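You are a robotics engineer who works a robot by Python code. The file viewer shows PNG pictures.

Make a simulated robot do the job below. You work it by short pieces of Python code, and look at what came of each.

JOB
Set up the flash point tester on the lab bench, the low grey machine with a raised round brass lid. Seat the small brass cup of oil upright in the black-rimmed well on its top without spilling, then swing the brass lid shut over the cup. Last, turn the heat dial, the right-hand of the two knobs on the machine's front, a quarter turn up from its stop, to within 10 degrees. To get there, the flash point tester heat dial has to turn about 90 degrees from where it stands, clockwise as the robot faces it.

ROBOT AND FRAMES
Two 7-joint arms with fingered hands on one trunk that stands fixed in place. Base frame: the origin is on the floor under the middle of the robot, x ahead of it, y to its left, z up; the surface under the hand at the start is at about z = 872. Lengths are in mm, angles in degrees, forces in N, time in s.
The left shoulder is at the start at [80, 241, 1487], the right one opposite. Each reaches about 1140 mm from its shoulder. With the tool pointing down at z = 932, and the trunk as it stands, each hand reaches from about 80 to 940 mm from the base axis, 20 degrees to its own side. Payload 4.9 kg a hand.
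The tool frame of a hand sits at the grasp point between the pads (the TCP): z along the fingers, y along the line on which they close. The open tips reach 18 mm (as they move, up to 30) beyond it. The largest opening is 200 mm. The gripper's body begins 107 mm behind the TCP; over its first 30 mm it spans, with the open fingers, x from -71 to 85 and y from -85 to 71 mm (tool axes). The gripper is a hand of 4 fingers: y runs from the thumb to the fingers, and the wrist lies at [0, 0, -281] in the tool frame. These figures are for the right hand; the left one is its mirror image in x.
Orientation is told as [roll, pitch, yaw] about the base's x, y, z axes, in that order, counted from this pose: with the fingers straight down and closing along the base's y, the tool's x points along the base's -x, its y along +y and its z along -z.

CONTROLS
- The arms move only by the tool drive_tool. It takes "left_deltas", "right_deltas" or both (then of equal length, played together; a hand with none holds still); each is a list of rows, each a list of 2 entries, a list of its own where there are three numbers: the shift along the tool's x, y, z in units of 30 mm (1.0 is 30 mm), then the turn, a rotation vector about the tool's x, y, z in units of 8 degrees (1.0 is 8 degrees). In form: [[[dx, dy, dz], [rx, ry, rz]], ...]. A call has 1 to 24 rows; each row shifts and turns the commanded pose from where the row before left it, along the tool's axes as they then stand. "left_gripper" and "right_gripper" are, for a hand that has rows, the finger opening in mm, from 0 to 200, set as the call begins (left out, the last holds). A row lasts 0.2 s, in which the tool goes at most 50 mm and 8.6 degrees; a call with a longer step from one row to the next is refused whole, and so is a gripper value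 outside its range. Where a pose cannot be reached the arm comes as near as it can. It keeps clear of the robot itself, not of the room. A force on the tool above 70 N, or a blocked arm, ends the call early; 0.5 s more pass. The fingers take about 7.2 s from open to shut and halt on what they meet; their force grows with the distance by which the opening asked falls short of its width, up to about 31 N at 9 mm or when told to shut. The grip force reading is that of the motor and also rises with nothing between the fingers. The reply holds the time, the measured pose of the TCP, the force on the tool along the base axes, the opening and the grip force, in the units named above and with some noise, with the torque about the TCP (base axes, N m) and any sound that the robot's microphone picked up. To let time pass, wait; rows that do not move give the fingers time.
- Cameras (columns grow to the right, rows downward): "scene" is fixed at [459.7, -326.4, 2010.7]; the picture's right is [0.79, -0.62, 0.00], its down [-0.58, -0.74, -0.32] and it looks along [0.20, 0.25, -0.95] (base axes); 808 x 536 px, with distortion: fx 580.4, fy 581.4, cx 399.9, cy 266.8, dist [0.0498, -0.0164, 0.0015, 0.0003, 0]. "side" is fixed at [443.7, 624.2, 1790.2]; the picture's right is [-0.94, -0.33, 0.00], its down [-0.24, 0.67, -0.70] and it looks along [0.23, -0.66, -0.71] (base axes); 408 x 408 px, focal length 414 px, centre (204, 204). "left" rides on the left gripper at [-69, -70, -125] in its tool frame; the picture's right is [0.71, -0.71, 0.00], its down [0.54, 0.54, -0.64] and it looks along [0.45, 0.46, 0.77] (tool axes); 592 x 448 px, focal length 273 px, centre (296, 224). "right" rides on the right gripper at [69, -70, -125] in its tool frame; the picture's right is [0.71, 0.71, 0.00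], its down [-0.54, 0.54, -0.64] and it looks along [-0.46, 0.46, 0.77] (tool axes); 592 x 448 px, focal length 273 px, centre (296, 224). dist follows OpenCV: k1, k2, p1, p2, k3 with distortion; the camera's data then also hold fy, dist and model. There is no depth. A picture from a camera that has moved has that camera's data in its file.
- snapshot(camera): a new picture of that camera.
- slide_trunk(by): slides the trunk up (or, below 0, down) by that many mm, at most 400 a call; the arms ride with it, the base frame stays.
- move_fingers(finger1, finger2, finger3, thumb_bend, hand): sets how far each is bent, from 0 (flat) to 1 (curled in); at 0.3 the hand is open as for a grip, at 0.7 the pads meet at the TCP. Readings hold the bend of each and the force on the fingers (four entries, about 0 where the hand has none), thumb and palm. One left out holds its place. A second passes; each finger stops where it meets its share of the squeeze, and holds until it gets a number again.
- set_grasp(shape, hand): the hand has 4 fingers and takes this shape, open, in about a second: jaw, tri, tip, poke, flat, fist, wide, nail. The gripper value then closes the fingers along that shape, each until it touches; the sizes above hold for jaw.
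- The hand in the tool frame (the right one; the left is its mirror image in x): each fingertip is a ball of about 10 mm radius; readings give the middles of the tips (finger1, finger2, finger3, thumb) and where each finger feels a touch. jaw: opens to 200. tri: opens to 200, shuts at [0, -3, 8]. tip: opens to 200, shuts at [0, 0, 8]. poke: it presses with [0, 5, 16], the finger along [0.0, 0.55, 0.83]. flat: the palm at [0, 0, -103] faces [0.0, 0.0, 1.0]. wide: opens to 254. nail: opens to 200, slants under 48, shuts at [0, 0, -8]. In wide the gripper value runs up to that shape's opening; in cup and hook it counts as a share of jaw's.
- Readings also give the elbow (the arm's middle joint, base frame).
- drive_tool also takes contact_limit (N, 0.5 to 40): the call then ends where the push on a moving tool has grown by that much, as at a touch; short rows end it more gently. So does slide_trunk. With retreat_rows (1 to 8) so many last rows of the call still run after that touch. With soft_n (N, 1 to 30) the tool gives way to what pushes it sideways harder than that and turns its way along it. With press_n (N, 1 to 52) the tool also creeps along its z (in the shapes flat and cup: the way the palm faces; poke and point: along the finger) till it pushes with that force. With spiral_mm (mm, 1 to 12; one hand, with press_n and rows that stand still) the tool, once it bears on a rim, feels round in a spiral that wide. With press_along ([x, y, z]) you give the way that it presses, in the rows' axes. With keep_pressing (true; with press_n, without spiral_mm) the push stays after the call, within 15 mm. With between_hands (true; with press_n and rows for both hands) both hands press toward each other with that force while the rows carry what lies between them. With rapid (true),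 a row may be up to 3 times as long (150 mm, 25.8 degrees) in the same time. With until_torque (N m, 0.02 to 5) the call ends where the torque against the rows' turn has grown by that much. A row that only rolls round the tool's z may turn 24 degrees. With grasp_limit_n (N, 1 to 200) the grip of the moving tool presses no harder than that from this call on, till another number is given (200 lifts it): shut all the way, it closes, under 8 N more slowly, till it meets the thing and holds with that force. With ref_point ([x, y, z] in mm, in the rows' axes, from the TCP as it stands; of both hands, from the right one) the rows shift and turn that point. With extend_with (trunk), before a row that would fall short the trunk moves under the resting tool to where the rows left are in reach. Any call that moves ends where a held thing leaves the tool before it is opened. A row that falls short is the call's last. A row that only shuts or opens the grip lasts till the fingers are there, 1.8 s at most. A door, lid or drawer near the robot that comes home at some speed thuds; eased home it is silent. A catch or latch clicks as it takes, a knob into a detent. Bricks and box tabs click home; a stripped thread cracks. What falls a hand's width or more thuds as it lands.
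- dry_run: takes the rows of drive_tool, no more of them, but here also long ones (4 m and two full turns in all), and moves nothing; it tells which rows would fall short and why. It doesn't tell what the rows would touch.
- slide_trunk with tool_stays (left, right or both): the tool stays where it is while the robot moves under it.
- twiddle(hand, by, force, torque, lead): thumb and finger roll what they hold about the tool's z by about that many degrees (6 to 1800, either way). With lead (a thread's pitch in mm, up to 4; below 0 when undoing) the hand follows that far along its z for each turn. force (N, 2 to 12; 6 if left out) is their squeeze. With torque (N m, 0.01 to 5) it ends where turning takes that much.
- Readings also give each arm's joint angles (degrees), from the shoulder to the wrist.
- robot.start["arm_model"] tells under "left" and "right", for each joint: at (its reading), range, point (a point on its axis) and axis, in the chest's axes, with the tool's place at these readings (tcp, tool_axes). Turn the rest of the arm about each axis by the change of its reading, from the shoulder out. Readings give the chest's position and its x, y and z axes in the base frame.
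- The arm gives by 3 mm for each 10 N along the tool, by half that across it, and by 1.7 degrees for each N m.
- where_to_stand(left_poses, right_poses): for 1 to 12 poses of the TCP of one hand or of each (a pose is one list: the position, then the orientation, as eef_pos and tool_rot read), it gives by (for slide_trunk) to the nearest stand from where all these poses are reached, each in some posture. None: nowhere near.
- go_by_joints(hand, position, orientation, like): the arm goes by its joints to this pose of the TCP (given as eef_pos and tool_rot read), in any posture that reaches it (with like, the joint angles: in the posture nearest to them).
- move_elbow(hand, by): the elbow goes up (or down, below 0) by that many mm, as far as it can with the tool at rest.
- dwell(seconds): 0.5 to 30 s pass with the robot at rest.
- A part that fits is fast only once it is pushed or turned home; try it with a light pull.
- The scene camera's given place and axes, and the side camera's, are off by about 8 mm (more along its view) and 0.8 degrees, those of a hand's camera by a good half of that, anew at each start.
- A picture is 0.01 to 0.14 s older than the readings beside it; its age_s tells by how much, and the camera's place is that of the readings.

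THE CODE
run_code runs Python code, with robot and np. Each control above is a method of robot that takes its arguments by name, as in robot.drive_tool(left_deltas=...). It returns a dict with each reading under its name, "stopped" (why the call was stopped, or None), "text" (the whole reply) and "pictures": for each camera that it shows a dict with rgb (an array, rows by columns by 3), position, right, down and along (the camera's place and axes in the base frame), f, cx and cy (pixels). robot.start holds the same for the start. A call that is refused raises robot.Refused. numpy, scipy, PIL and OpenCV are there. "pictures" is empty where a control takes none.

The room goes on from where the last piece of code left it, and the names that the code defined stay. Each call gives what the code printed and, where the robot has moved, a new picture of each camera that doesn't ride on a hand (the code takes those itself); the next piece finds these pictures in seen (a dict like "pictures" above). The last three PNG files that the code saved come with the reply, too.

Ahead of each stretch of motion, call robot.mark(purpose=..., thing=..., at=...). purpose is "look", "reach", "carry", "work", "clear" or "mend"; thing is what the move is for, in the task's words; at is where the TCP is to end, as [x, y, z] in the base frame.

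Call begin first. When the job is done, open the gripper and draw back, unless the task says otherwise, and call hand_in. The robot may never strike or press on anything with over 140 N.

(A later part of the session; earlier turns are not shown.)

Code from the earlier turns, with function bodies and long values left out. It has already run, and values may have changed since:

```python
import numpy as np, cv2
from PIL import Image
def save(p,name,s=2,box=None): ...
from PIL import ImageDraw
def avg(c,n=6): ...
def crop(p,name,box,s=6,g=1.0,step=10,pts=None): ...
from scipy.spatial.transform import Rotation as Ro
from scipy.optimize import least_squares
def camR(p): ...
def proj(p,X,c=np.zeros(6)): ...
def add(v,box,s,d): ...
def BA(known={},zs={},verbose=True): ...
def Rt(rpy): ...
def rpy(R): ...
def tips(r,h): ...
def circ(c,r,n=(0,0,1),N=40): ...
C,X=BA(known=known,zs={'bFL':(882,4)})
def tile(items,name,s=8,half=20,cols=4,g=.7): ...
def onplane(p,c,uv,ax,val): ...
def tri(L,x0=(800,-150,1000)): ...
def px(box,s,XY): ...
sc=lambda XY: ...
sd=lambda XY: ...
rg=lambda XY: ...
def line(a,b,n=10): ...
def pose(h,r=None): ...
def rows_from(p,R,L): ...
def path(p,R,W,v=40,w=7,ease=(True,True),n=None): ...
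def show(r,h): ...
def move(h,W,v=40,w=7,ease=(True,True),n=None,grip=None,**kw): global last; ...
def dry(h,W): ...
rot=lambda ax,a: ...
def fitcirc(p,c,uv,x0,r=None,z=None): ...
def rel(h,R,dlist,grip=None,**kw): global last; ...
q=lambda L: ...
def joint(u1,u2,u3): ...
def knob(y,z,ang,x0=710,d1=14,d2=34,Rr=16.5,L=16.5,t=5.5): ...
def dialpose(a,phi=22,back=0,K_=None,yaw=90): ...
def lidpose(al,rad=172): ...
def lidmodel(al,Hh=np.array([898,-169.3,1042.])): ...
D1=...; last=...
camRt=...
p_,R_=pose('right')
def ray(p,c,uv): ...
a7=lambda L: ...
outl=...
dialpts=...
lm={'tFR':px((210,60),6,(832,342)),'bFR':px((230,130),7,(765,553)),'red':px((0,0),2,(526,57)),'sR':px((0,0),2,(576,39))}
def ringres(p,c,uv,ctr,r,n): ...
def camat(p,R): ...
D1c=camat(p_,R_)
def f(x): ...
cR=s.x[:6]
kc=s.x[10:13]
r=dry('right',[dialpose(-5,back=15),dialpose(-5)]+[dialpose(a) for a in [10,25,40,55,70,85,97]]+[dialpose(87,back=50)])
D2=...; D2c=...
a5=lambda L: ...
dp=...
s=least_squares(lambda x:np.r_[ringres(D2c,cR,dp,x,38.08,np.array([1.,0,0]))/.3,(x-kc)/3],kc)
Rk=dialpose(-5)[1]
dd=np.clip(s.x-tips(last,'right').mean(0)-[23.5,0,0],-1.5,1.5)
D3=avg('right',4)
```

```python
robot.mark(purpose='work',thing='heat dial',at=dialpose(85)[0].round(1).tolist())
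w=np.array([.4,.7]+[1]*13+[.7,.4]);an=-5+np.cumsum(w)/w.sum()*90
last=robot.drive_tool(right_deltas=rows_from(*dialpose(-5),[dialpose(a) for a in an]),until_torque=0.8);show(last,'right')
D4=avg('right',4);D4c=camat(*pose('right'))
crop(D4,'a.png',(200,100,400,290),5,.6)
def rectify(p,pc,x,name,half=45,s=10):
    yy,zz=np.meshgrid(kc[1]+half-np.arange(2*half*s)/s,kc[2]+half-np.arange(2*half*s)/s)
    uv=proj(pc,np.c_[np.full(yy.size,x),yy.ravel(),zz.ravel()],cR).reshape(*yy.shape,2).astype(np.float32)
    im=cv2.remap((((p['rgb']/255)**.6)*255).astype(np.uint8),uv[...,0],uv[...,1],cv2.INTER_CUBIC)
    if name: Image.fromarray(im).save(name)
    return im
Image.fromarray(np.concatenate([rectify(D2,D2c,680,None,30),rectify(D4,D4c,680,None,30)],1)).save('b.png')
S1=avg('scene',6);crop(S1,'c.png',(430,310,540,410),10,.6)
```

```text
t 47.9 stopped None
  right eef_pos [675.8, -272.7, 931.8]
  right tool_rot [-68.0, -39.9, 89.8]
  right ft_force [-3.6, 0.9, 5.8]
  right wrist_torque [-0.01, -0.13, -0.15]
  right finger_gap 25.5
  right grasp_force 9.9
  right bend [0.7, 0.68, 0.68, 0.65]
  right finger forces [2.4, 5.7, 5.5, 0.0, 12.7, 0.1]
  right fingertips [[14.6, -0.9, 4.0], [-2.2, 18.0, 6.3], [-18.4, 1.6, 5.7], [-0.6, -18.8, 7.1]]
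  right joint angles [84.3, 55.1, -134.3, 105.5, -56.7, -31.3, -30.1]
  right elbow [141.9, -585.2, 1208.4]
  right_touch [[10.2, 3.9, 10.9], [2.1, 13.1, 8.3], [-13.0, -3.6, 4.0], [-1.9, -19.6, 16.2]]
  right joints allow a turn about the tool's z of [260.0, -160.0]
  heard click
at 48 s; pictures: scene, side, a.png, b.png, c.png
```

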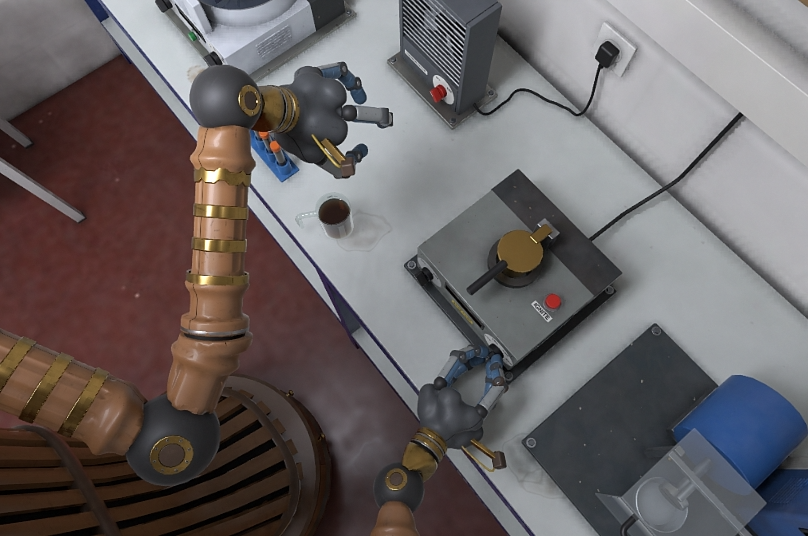

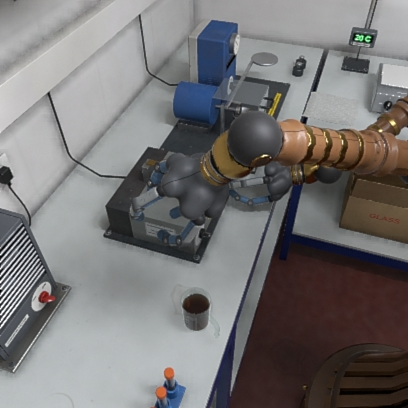

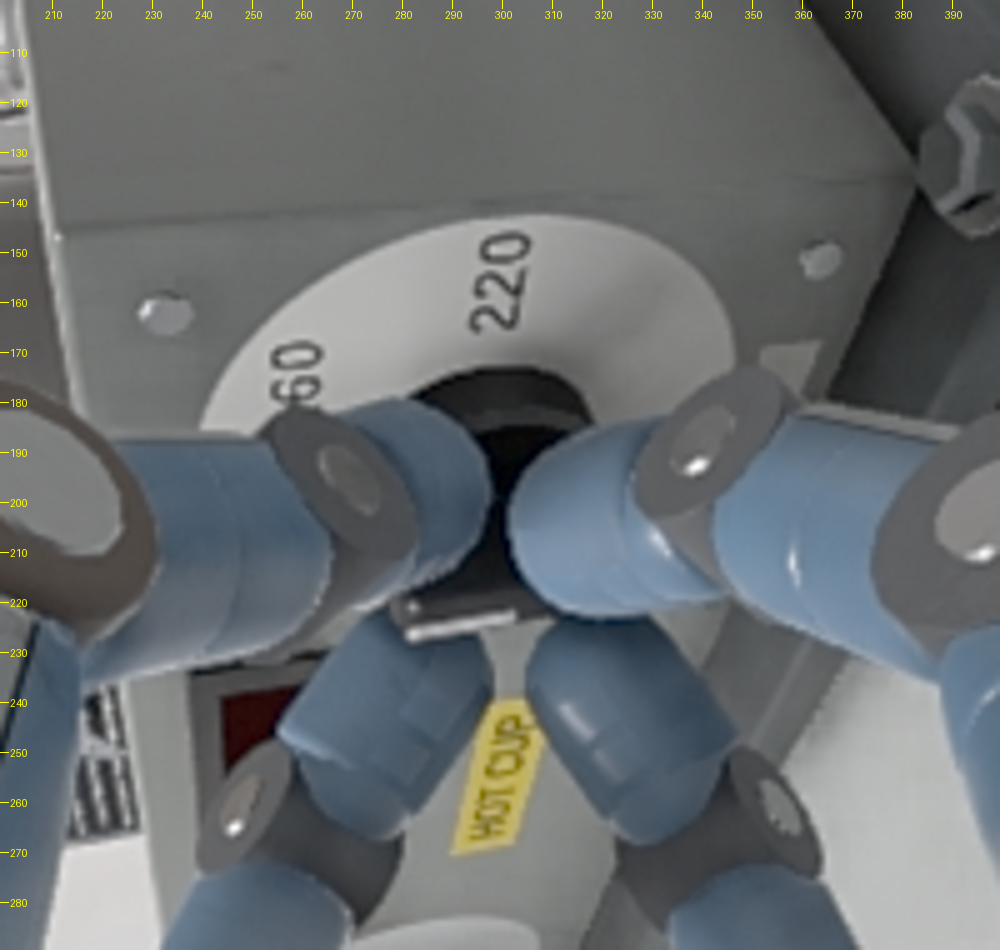

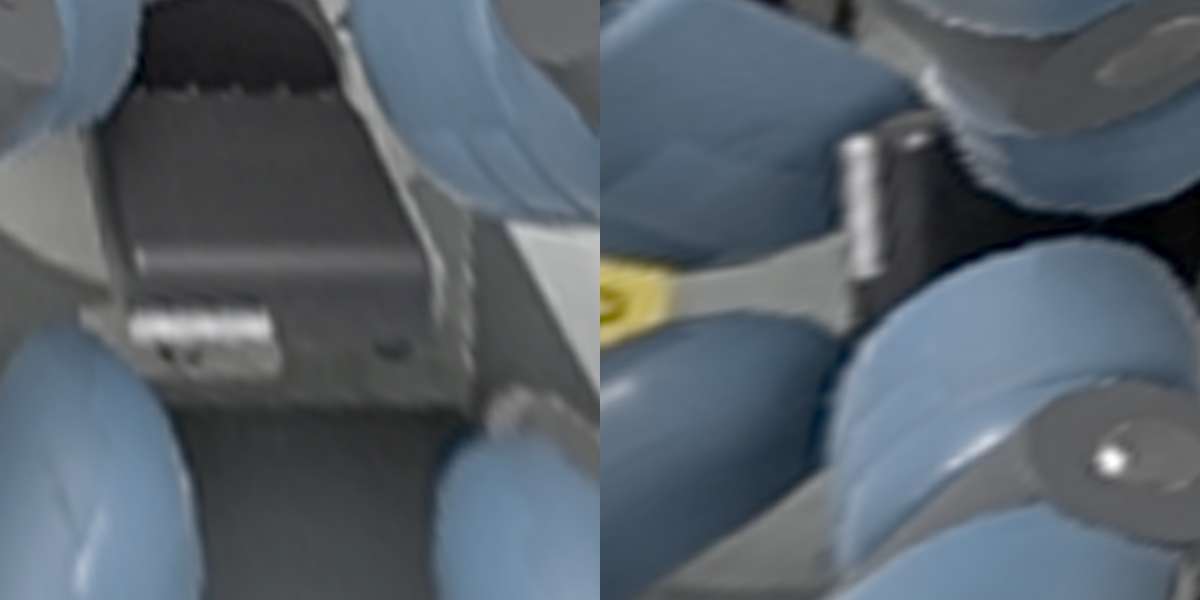

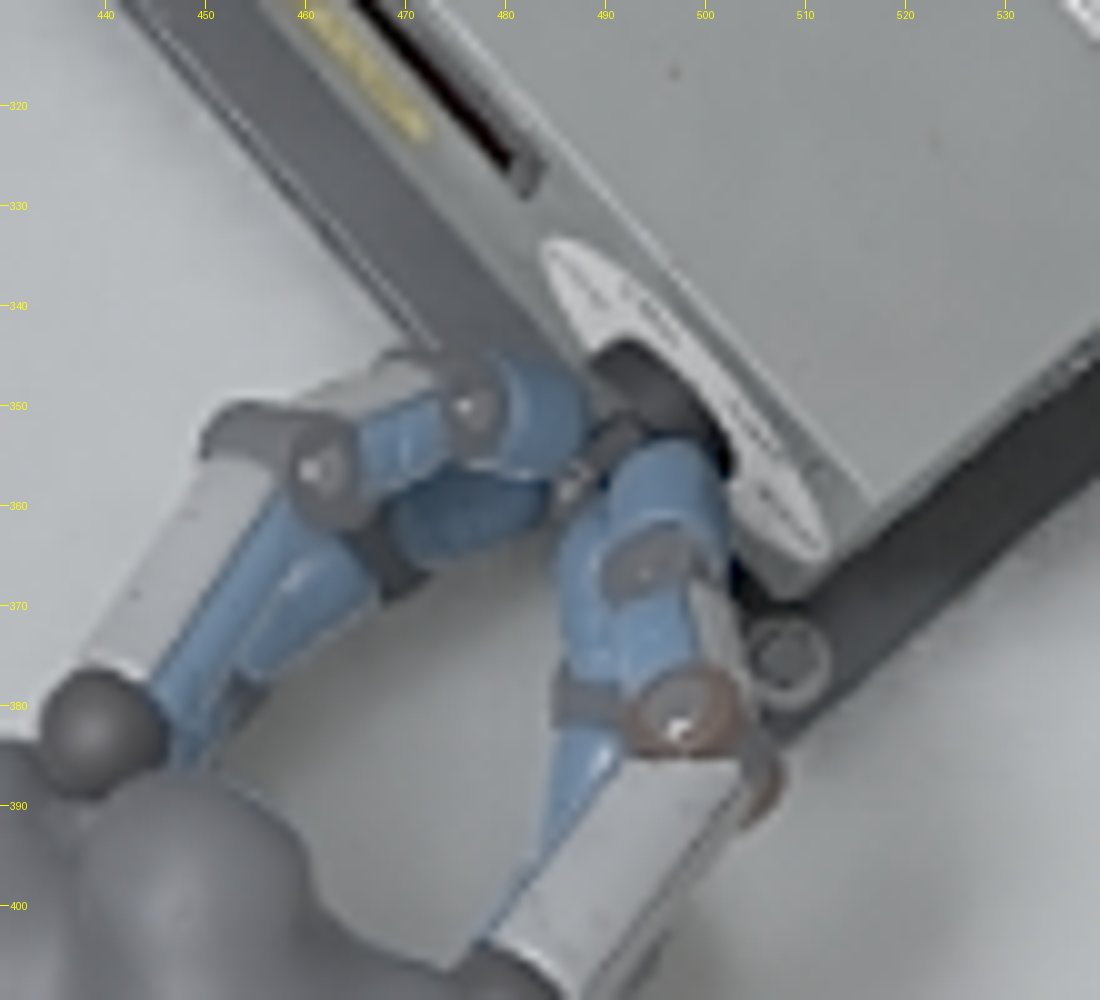

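```python
print([l for l in last['text'].split('\n') if 'heard' in l])
robot.mark(purpose='work',thing='heat dial',at=dialpose(90)[0].round(1).tolist())
last=robot.drive_tool(right_deltas=rows_from(*dialpose(85),[dialpose(a) for a in [87.5,90]]),until_torque=0.8);show(last,'right')
D5=avg('right',4);D5c=camat(*pose('right'))
Image.fromarray(np.concatenate([rectify(D4,D4c,680,None,30),rectify(D5,D5c,680,None,30)],1)).save('b.png')
```

```text
['heard: click']
t 48.6 stopped None
  right eef_pos [675.8, -273.7, 930.8]
  right tool_rot [-68.4, -44.8, 90.0]
  right ft_force [-4.1, 0.7, 7.7]
  right wrist_torque [0.04, -0.09, -0.16]
  right finger_gap 25.5
  right grasp_force 9.8
  right bend [0.7, 0.68, 0.68, 0.65]
  right finger forces [3.1, 6.4, 6.4, 0.1, 13.3, 0.0]
  right fingertips [[14.6, -0.9, 4.0], [-2.2, 18.0, 6.3], [-17.3, 0.4, 6.0], [-0.6, -18.8, 7.1]]
  right joint angles [87.4, 52.5, -133.3, 104.1, -62.2, -26.9, -23.7]
  right elbow [126.8, -577.4, 1195.2]
  right_touch [[8.5, 3.5, 10.6], [2.1, 13.1, 9.1], [-13.4, -4.0, 4.4], [-3.0, -19.6, 16.3]]
  right joints allow a turn about the tool's z of [250.0, -170.0]
at 49 s; pictures: scene, side, b.png
```

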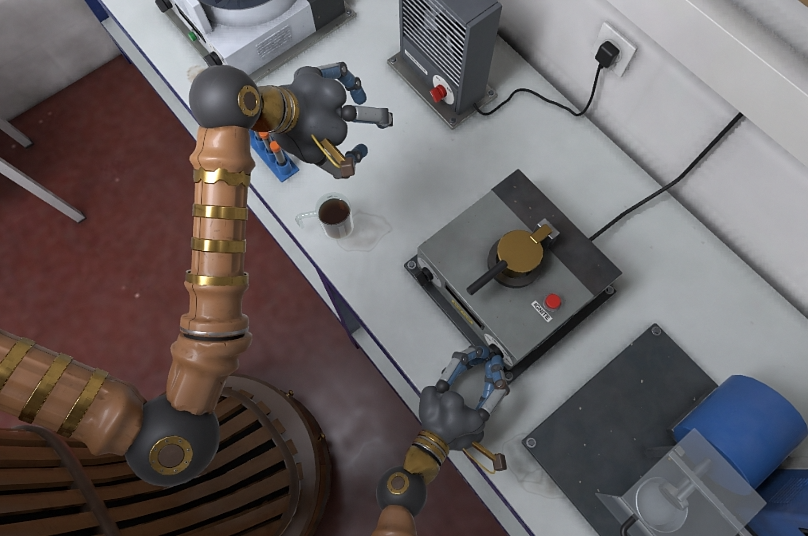

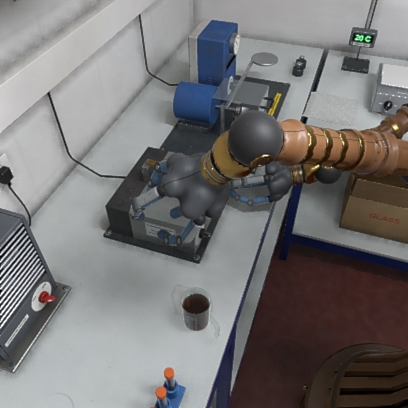

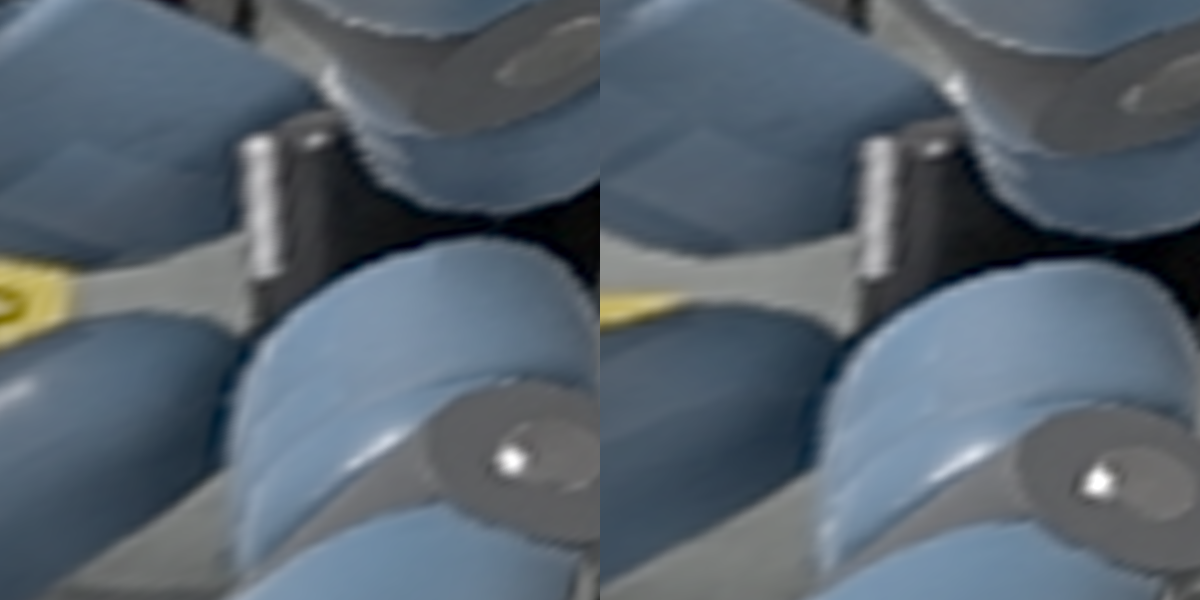

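```python
pe,Re=dialpose(90);b=-Re[:,2]
robot.mark(purpose='clear',thing='heat dial',at=(pe+45*b+[0,0,15]).round(1).tolist())
rel('right',Re,[[0,0,0]]*3+[b*1,b*2,b*6,b*11,b*13+[0,0,5],b*12+[0,0,10]],grip=46)
D6=avg('right',6);D6c=camat(*pose('right'))
crop(D6,'a.png',(0,0,592,448),2,.6,step=40)
Image.fromarray(np.concatenate([rectify(D1,D1c,680,None,30),rectify(D6,D6c,680,None,30)],1)).save('b.png')
```

```text
t 52.9 stopped None
  right eef_pos [636.9, -283.6, 956.6]
  right tool_rot [-68.2, -44.9, 90.2]
  right ft_force [-0.3, -0.6, 0.0]
  right wrist_torque [0.03, 0.0, 0.0]
  right finger_gap 46.6
  right grasp_force 0.0
  right bend [0.61, 0.61, 0.61, 0.6]
  right finger forces [0.0, 0.0, 0.0, 0.1, 0.1, 0.1]
  right fingertips [[32.5, -0.1, 7.7], [0.1, 33.3, 8.1], [-33.5, 0.3, 8.8], [0.2, -32.2, 7.5]]
  right joint angles [92.1, 56.9, -137.4, 111.3, -61.2, -28.4, -24.8]
  right elbow [94.0, -598.2, 1216.8]
  right joints allow a turn about the tool's z of [230.0, -160.0]
at 53 s; pictures: scene, side, a.png, b.png
```

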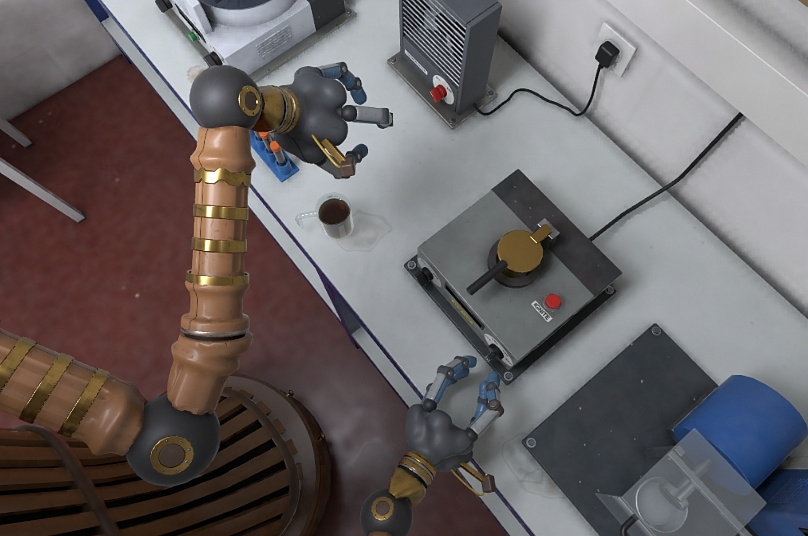

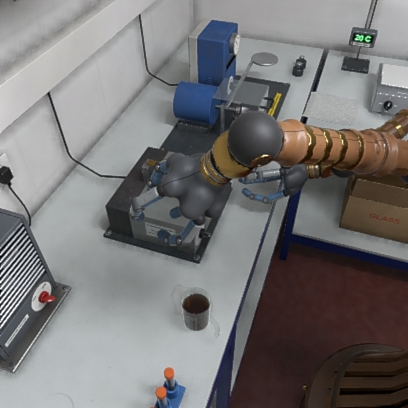

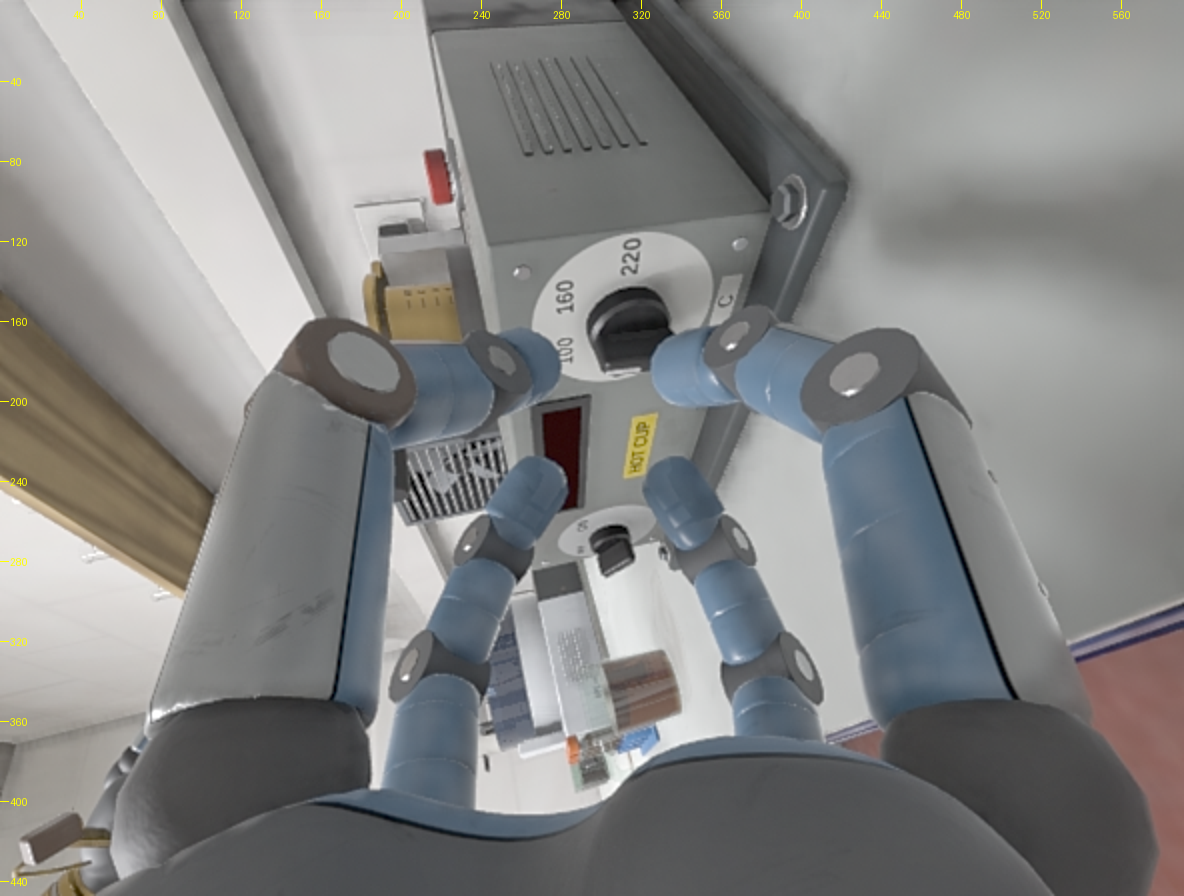

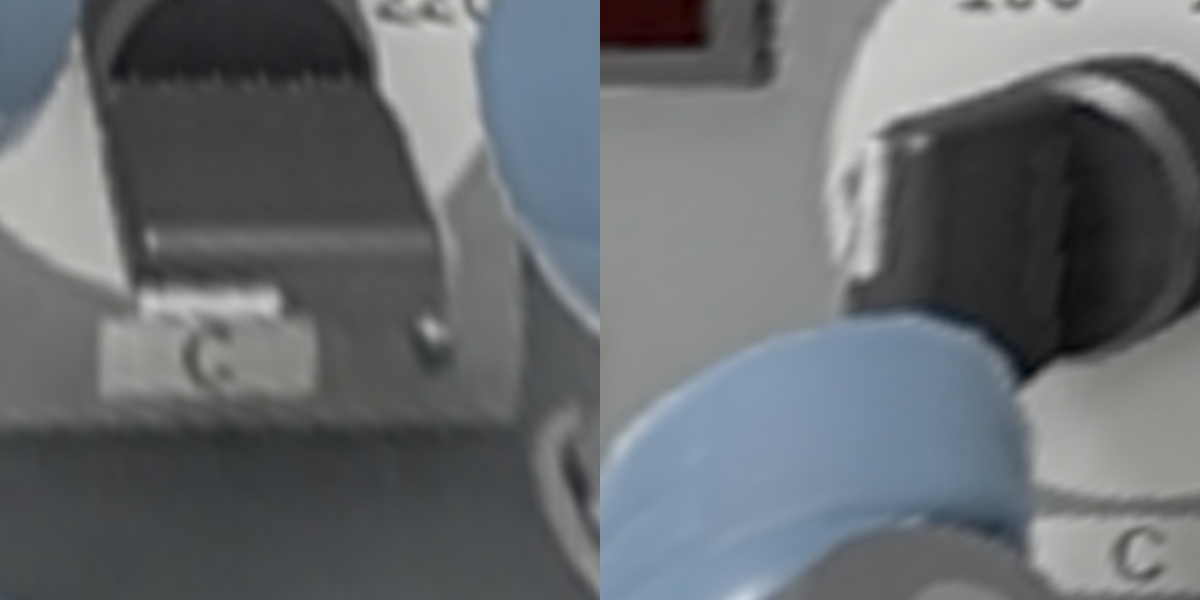

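```python
D6=avg('right',12)
im=rectify(D6,D6c,697.5,None,55,9).astype(float)
g=im.mean(2)
def edge(g,rows,c0,c1,sign):
    P=[]
    gg=cv2.GaussianBlur(g,(0,0),2)
    for r in rows:
        d=np.gradient(gg[r,c0:c1])*sign;P.append((r,c0+np.argmax(d)))
    P=np.array(P);k=np.polyfit(P[:,0],P[:,1],1);return 90-np.degrees(np.arctan(k[0])),np.std(P[:,1]-np.polyval(k,P[:,0]))
I=Image.fromarray(im.astype(np.uint8));d=ImageDraw.Draw(I)
for x in range(0,990,50): d.line([x,0,x,990],fill=(0,255,0),width=1);d.text((x+2,2),str(x),fill='yellow')
I.save('a.png')
g2=rectify(D6,D6c,680,None,30).astype(float).mean(2)
print('mark',edge(g2,range(155,265,3),265,310,-1),'bar root',edge(g2,range(135,330,3),440,495,-1))
```

```text
mark (np.float64(93.29717922257335), np.float64(1.7339974467796822)) bar root (np.float64(93.61956932668976), np.float64(2.5966042085414123))
at 53 s; pictures: a.png
```

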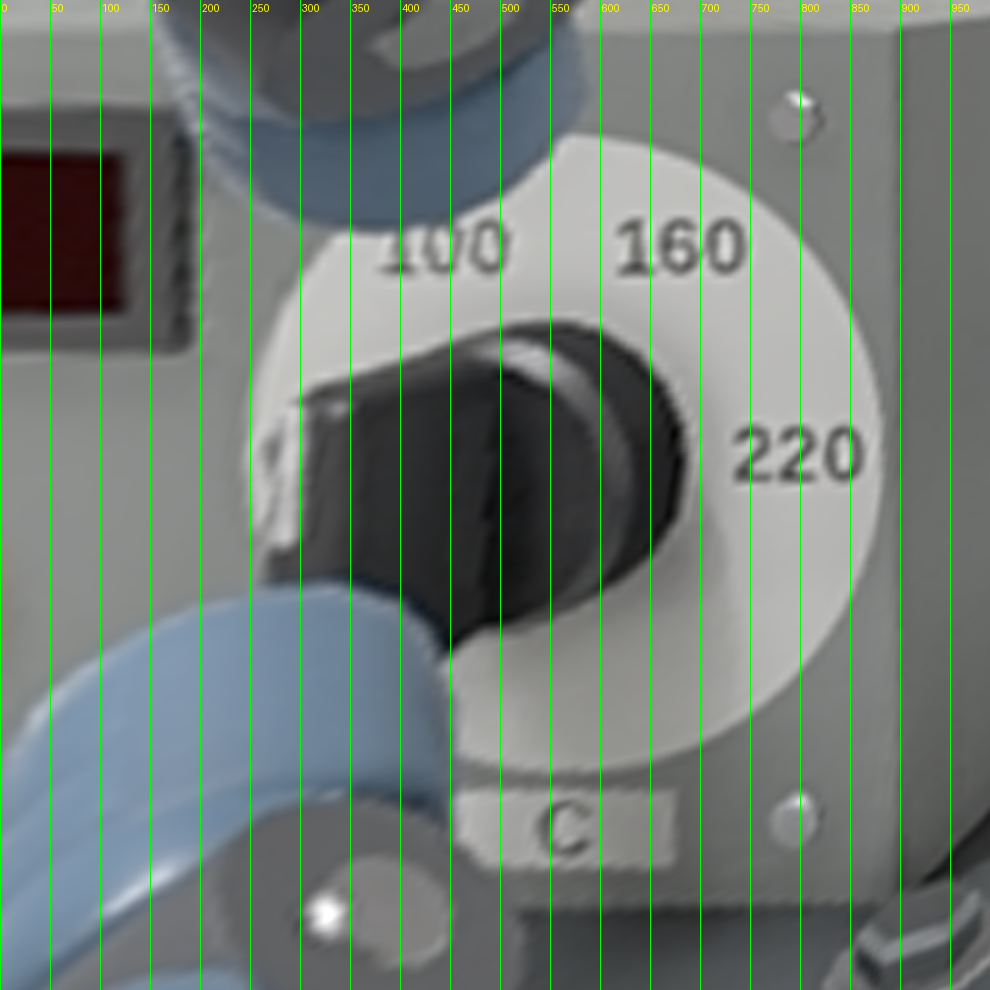

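```python
pe,Re=pose('right');tg=[625,-320,1130]
r=dry('right',[(tg,Re)])
if r['text'].startswith('every row'):
    robot.mark(purpose='clear',thing='heat dial',at=tg)
    move('right',[(tg,Re)],v=30,grip=100)
F={c:avg(c,6) for c in ['scene','right']}
crop(F['right'],'a.png',(0,0,592,448),2,.7,step=40)
crop(F['scene'],'c.png',(390,160,640,395),4,.7,pts=proj(F['scene'],lidmodel(0),C['scene']))
rectify(F['right'],camat(*pose('right')),681,'b.png',50,8);
```

```text
every row is in reach
right fingertips at the last pose, as now bent (base frame): [[633.0, -341.0, 1106.0], [620.0, -297.0, 1107.0], [633.0, -295.0, 1152.0], [645.0, -340.0, 1150.0]]
t 54.9 stopped None
  right eef_pos [623.4, -321.9, 1128.7]
  right tool_rot [-67.8, -45.0, 89.7]
  right ft_force [0.5, -0.7, 0.1]
  right wrist_torque [-0.01, 0.01, -0.01]
  right finger_gap 98.6
  right grasp_force 0.2
  right bend [0.5, 0.5, 0.5, 0.5]
  right finger forces [0.0, 0.0, 0.0, 0.1, 0.0, 0.1]
  right fingertips [[59.8, -0.5, 9.0], [-0.8, 61.0, 8.3], [-60.1, 0.0, 8.2], [-0.3, -59.0, 9.1]]
  right joint angles [91.3, 78.3, -131.0, 132.4, -39.4, -35.0, -30.6]
  right elbow [101.9, -675.2, 1370.9]
  right joints allow a turn about the tool's z of [250.0, -170.0]
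at 55 s; pictures: scene, side, a.png, c.png, b.png
```

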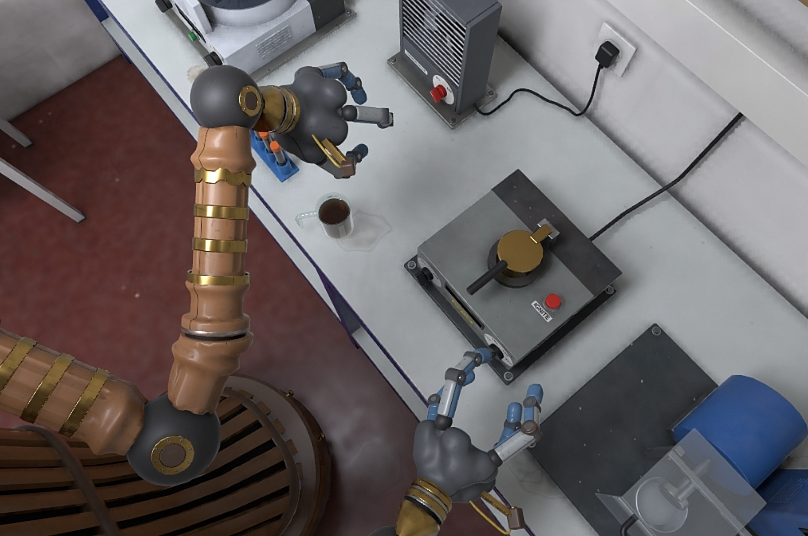

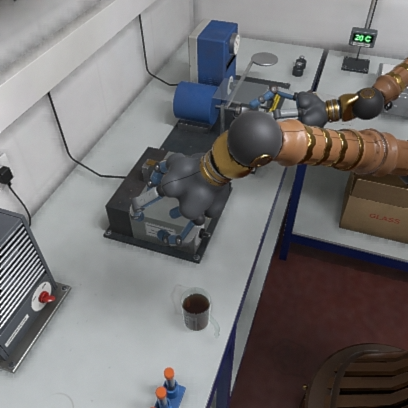

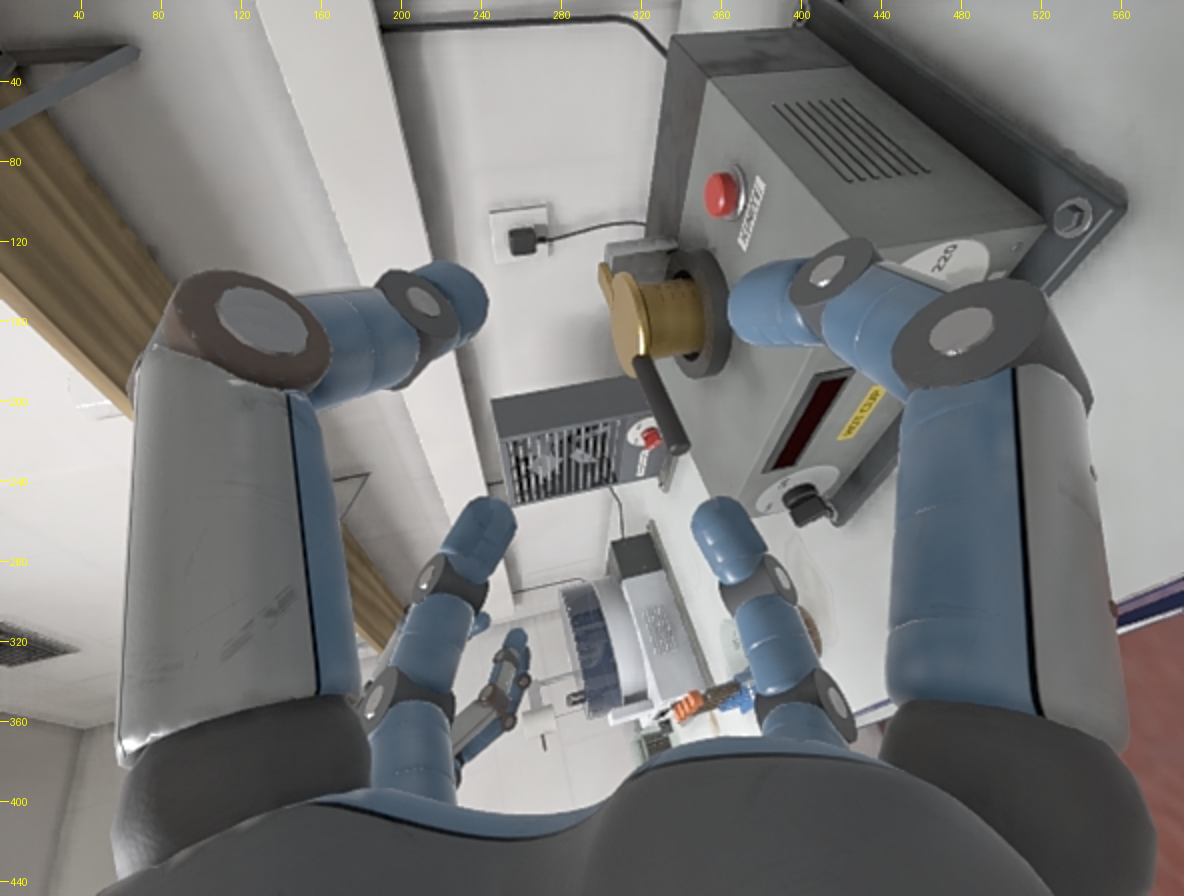

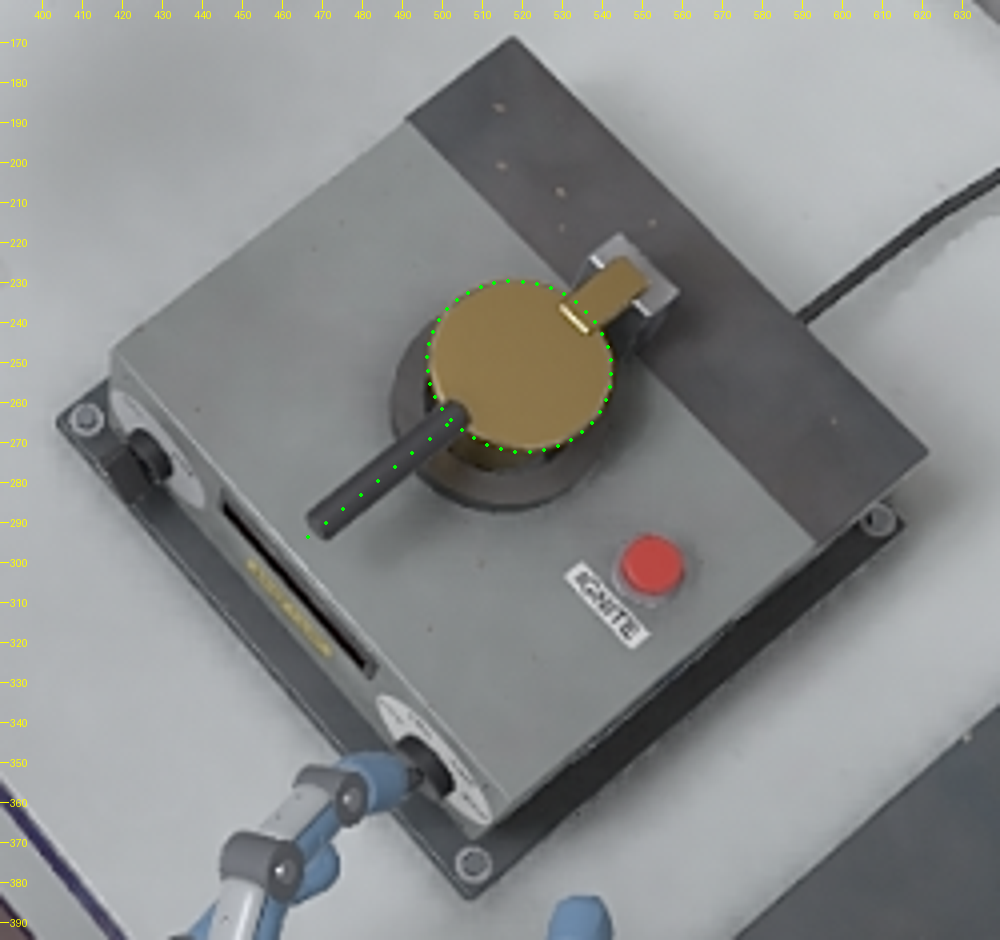

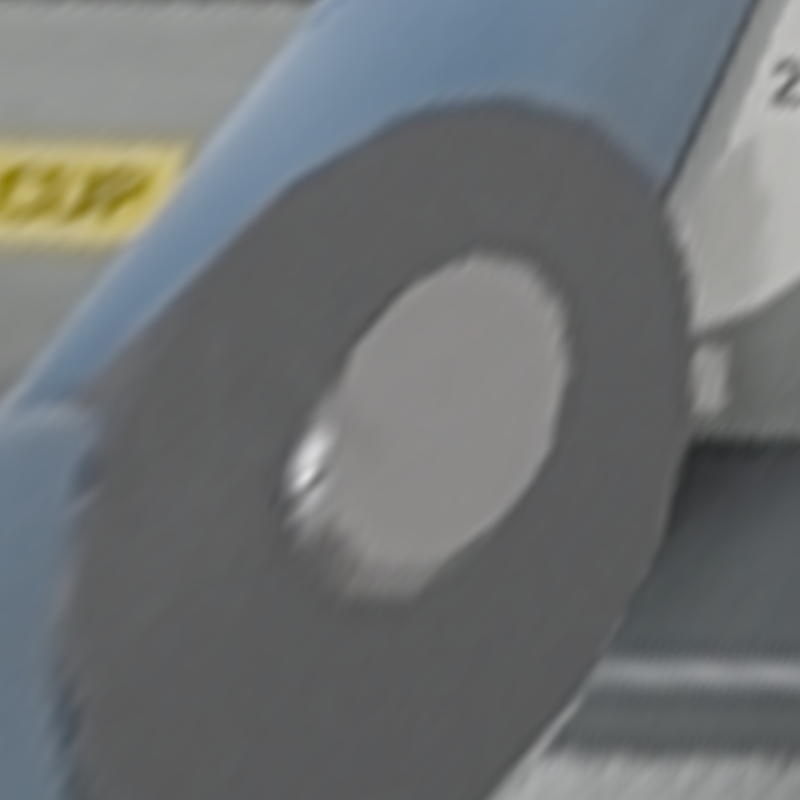

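```python
S=avg('scene',16)
def fin(a):
    a=np.radians(a);e=np.array([0,np.cos(a),np.sin(a)]);n=np.array([0,-np.sin(a),np.cos(a)]);c=np.array([0,-269,927.])
    return np.concatenate([line(c+15*e+s*5*n+[697.5,0,0],c+15*e+s*5*n+[681,0,0],8) for s in(1,-1)])
tile([(S,C['scene'],m,[695,-268,930]) for m in [None,fin(93.5),fin(120)]],'a.png',s=20,half=12,cols=3,g=.45)
```

```text
at 55 s; pictures: a.png
```

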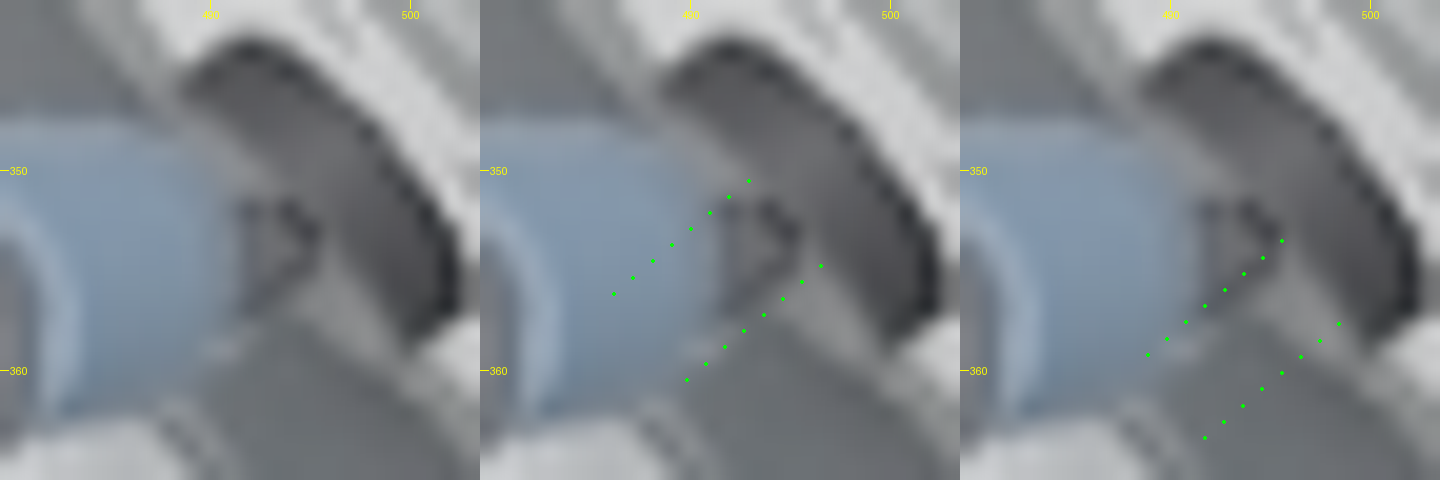

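Request:
hand_in()

```text
Handed in.
```

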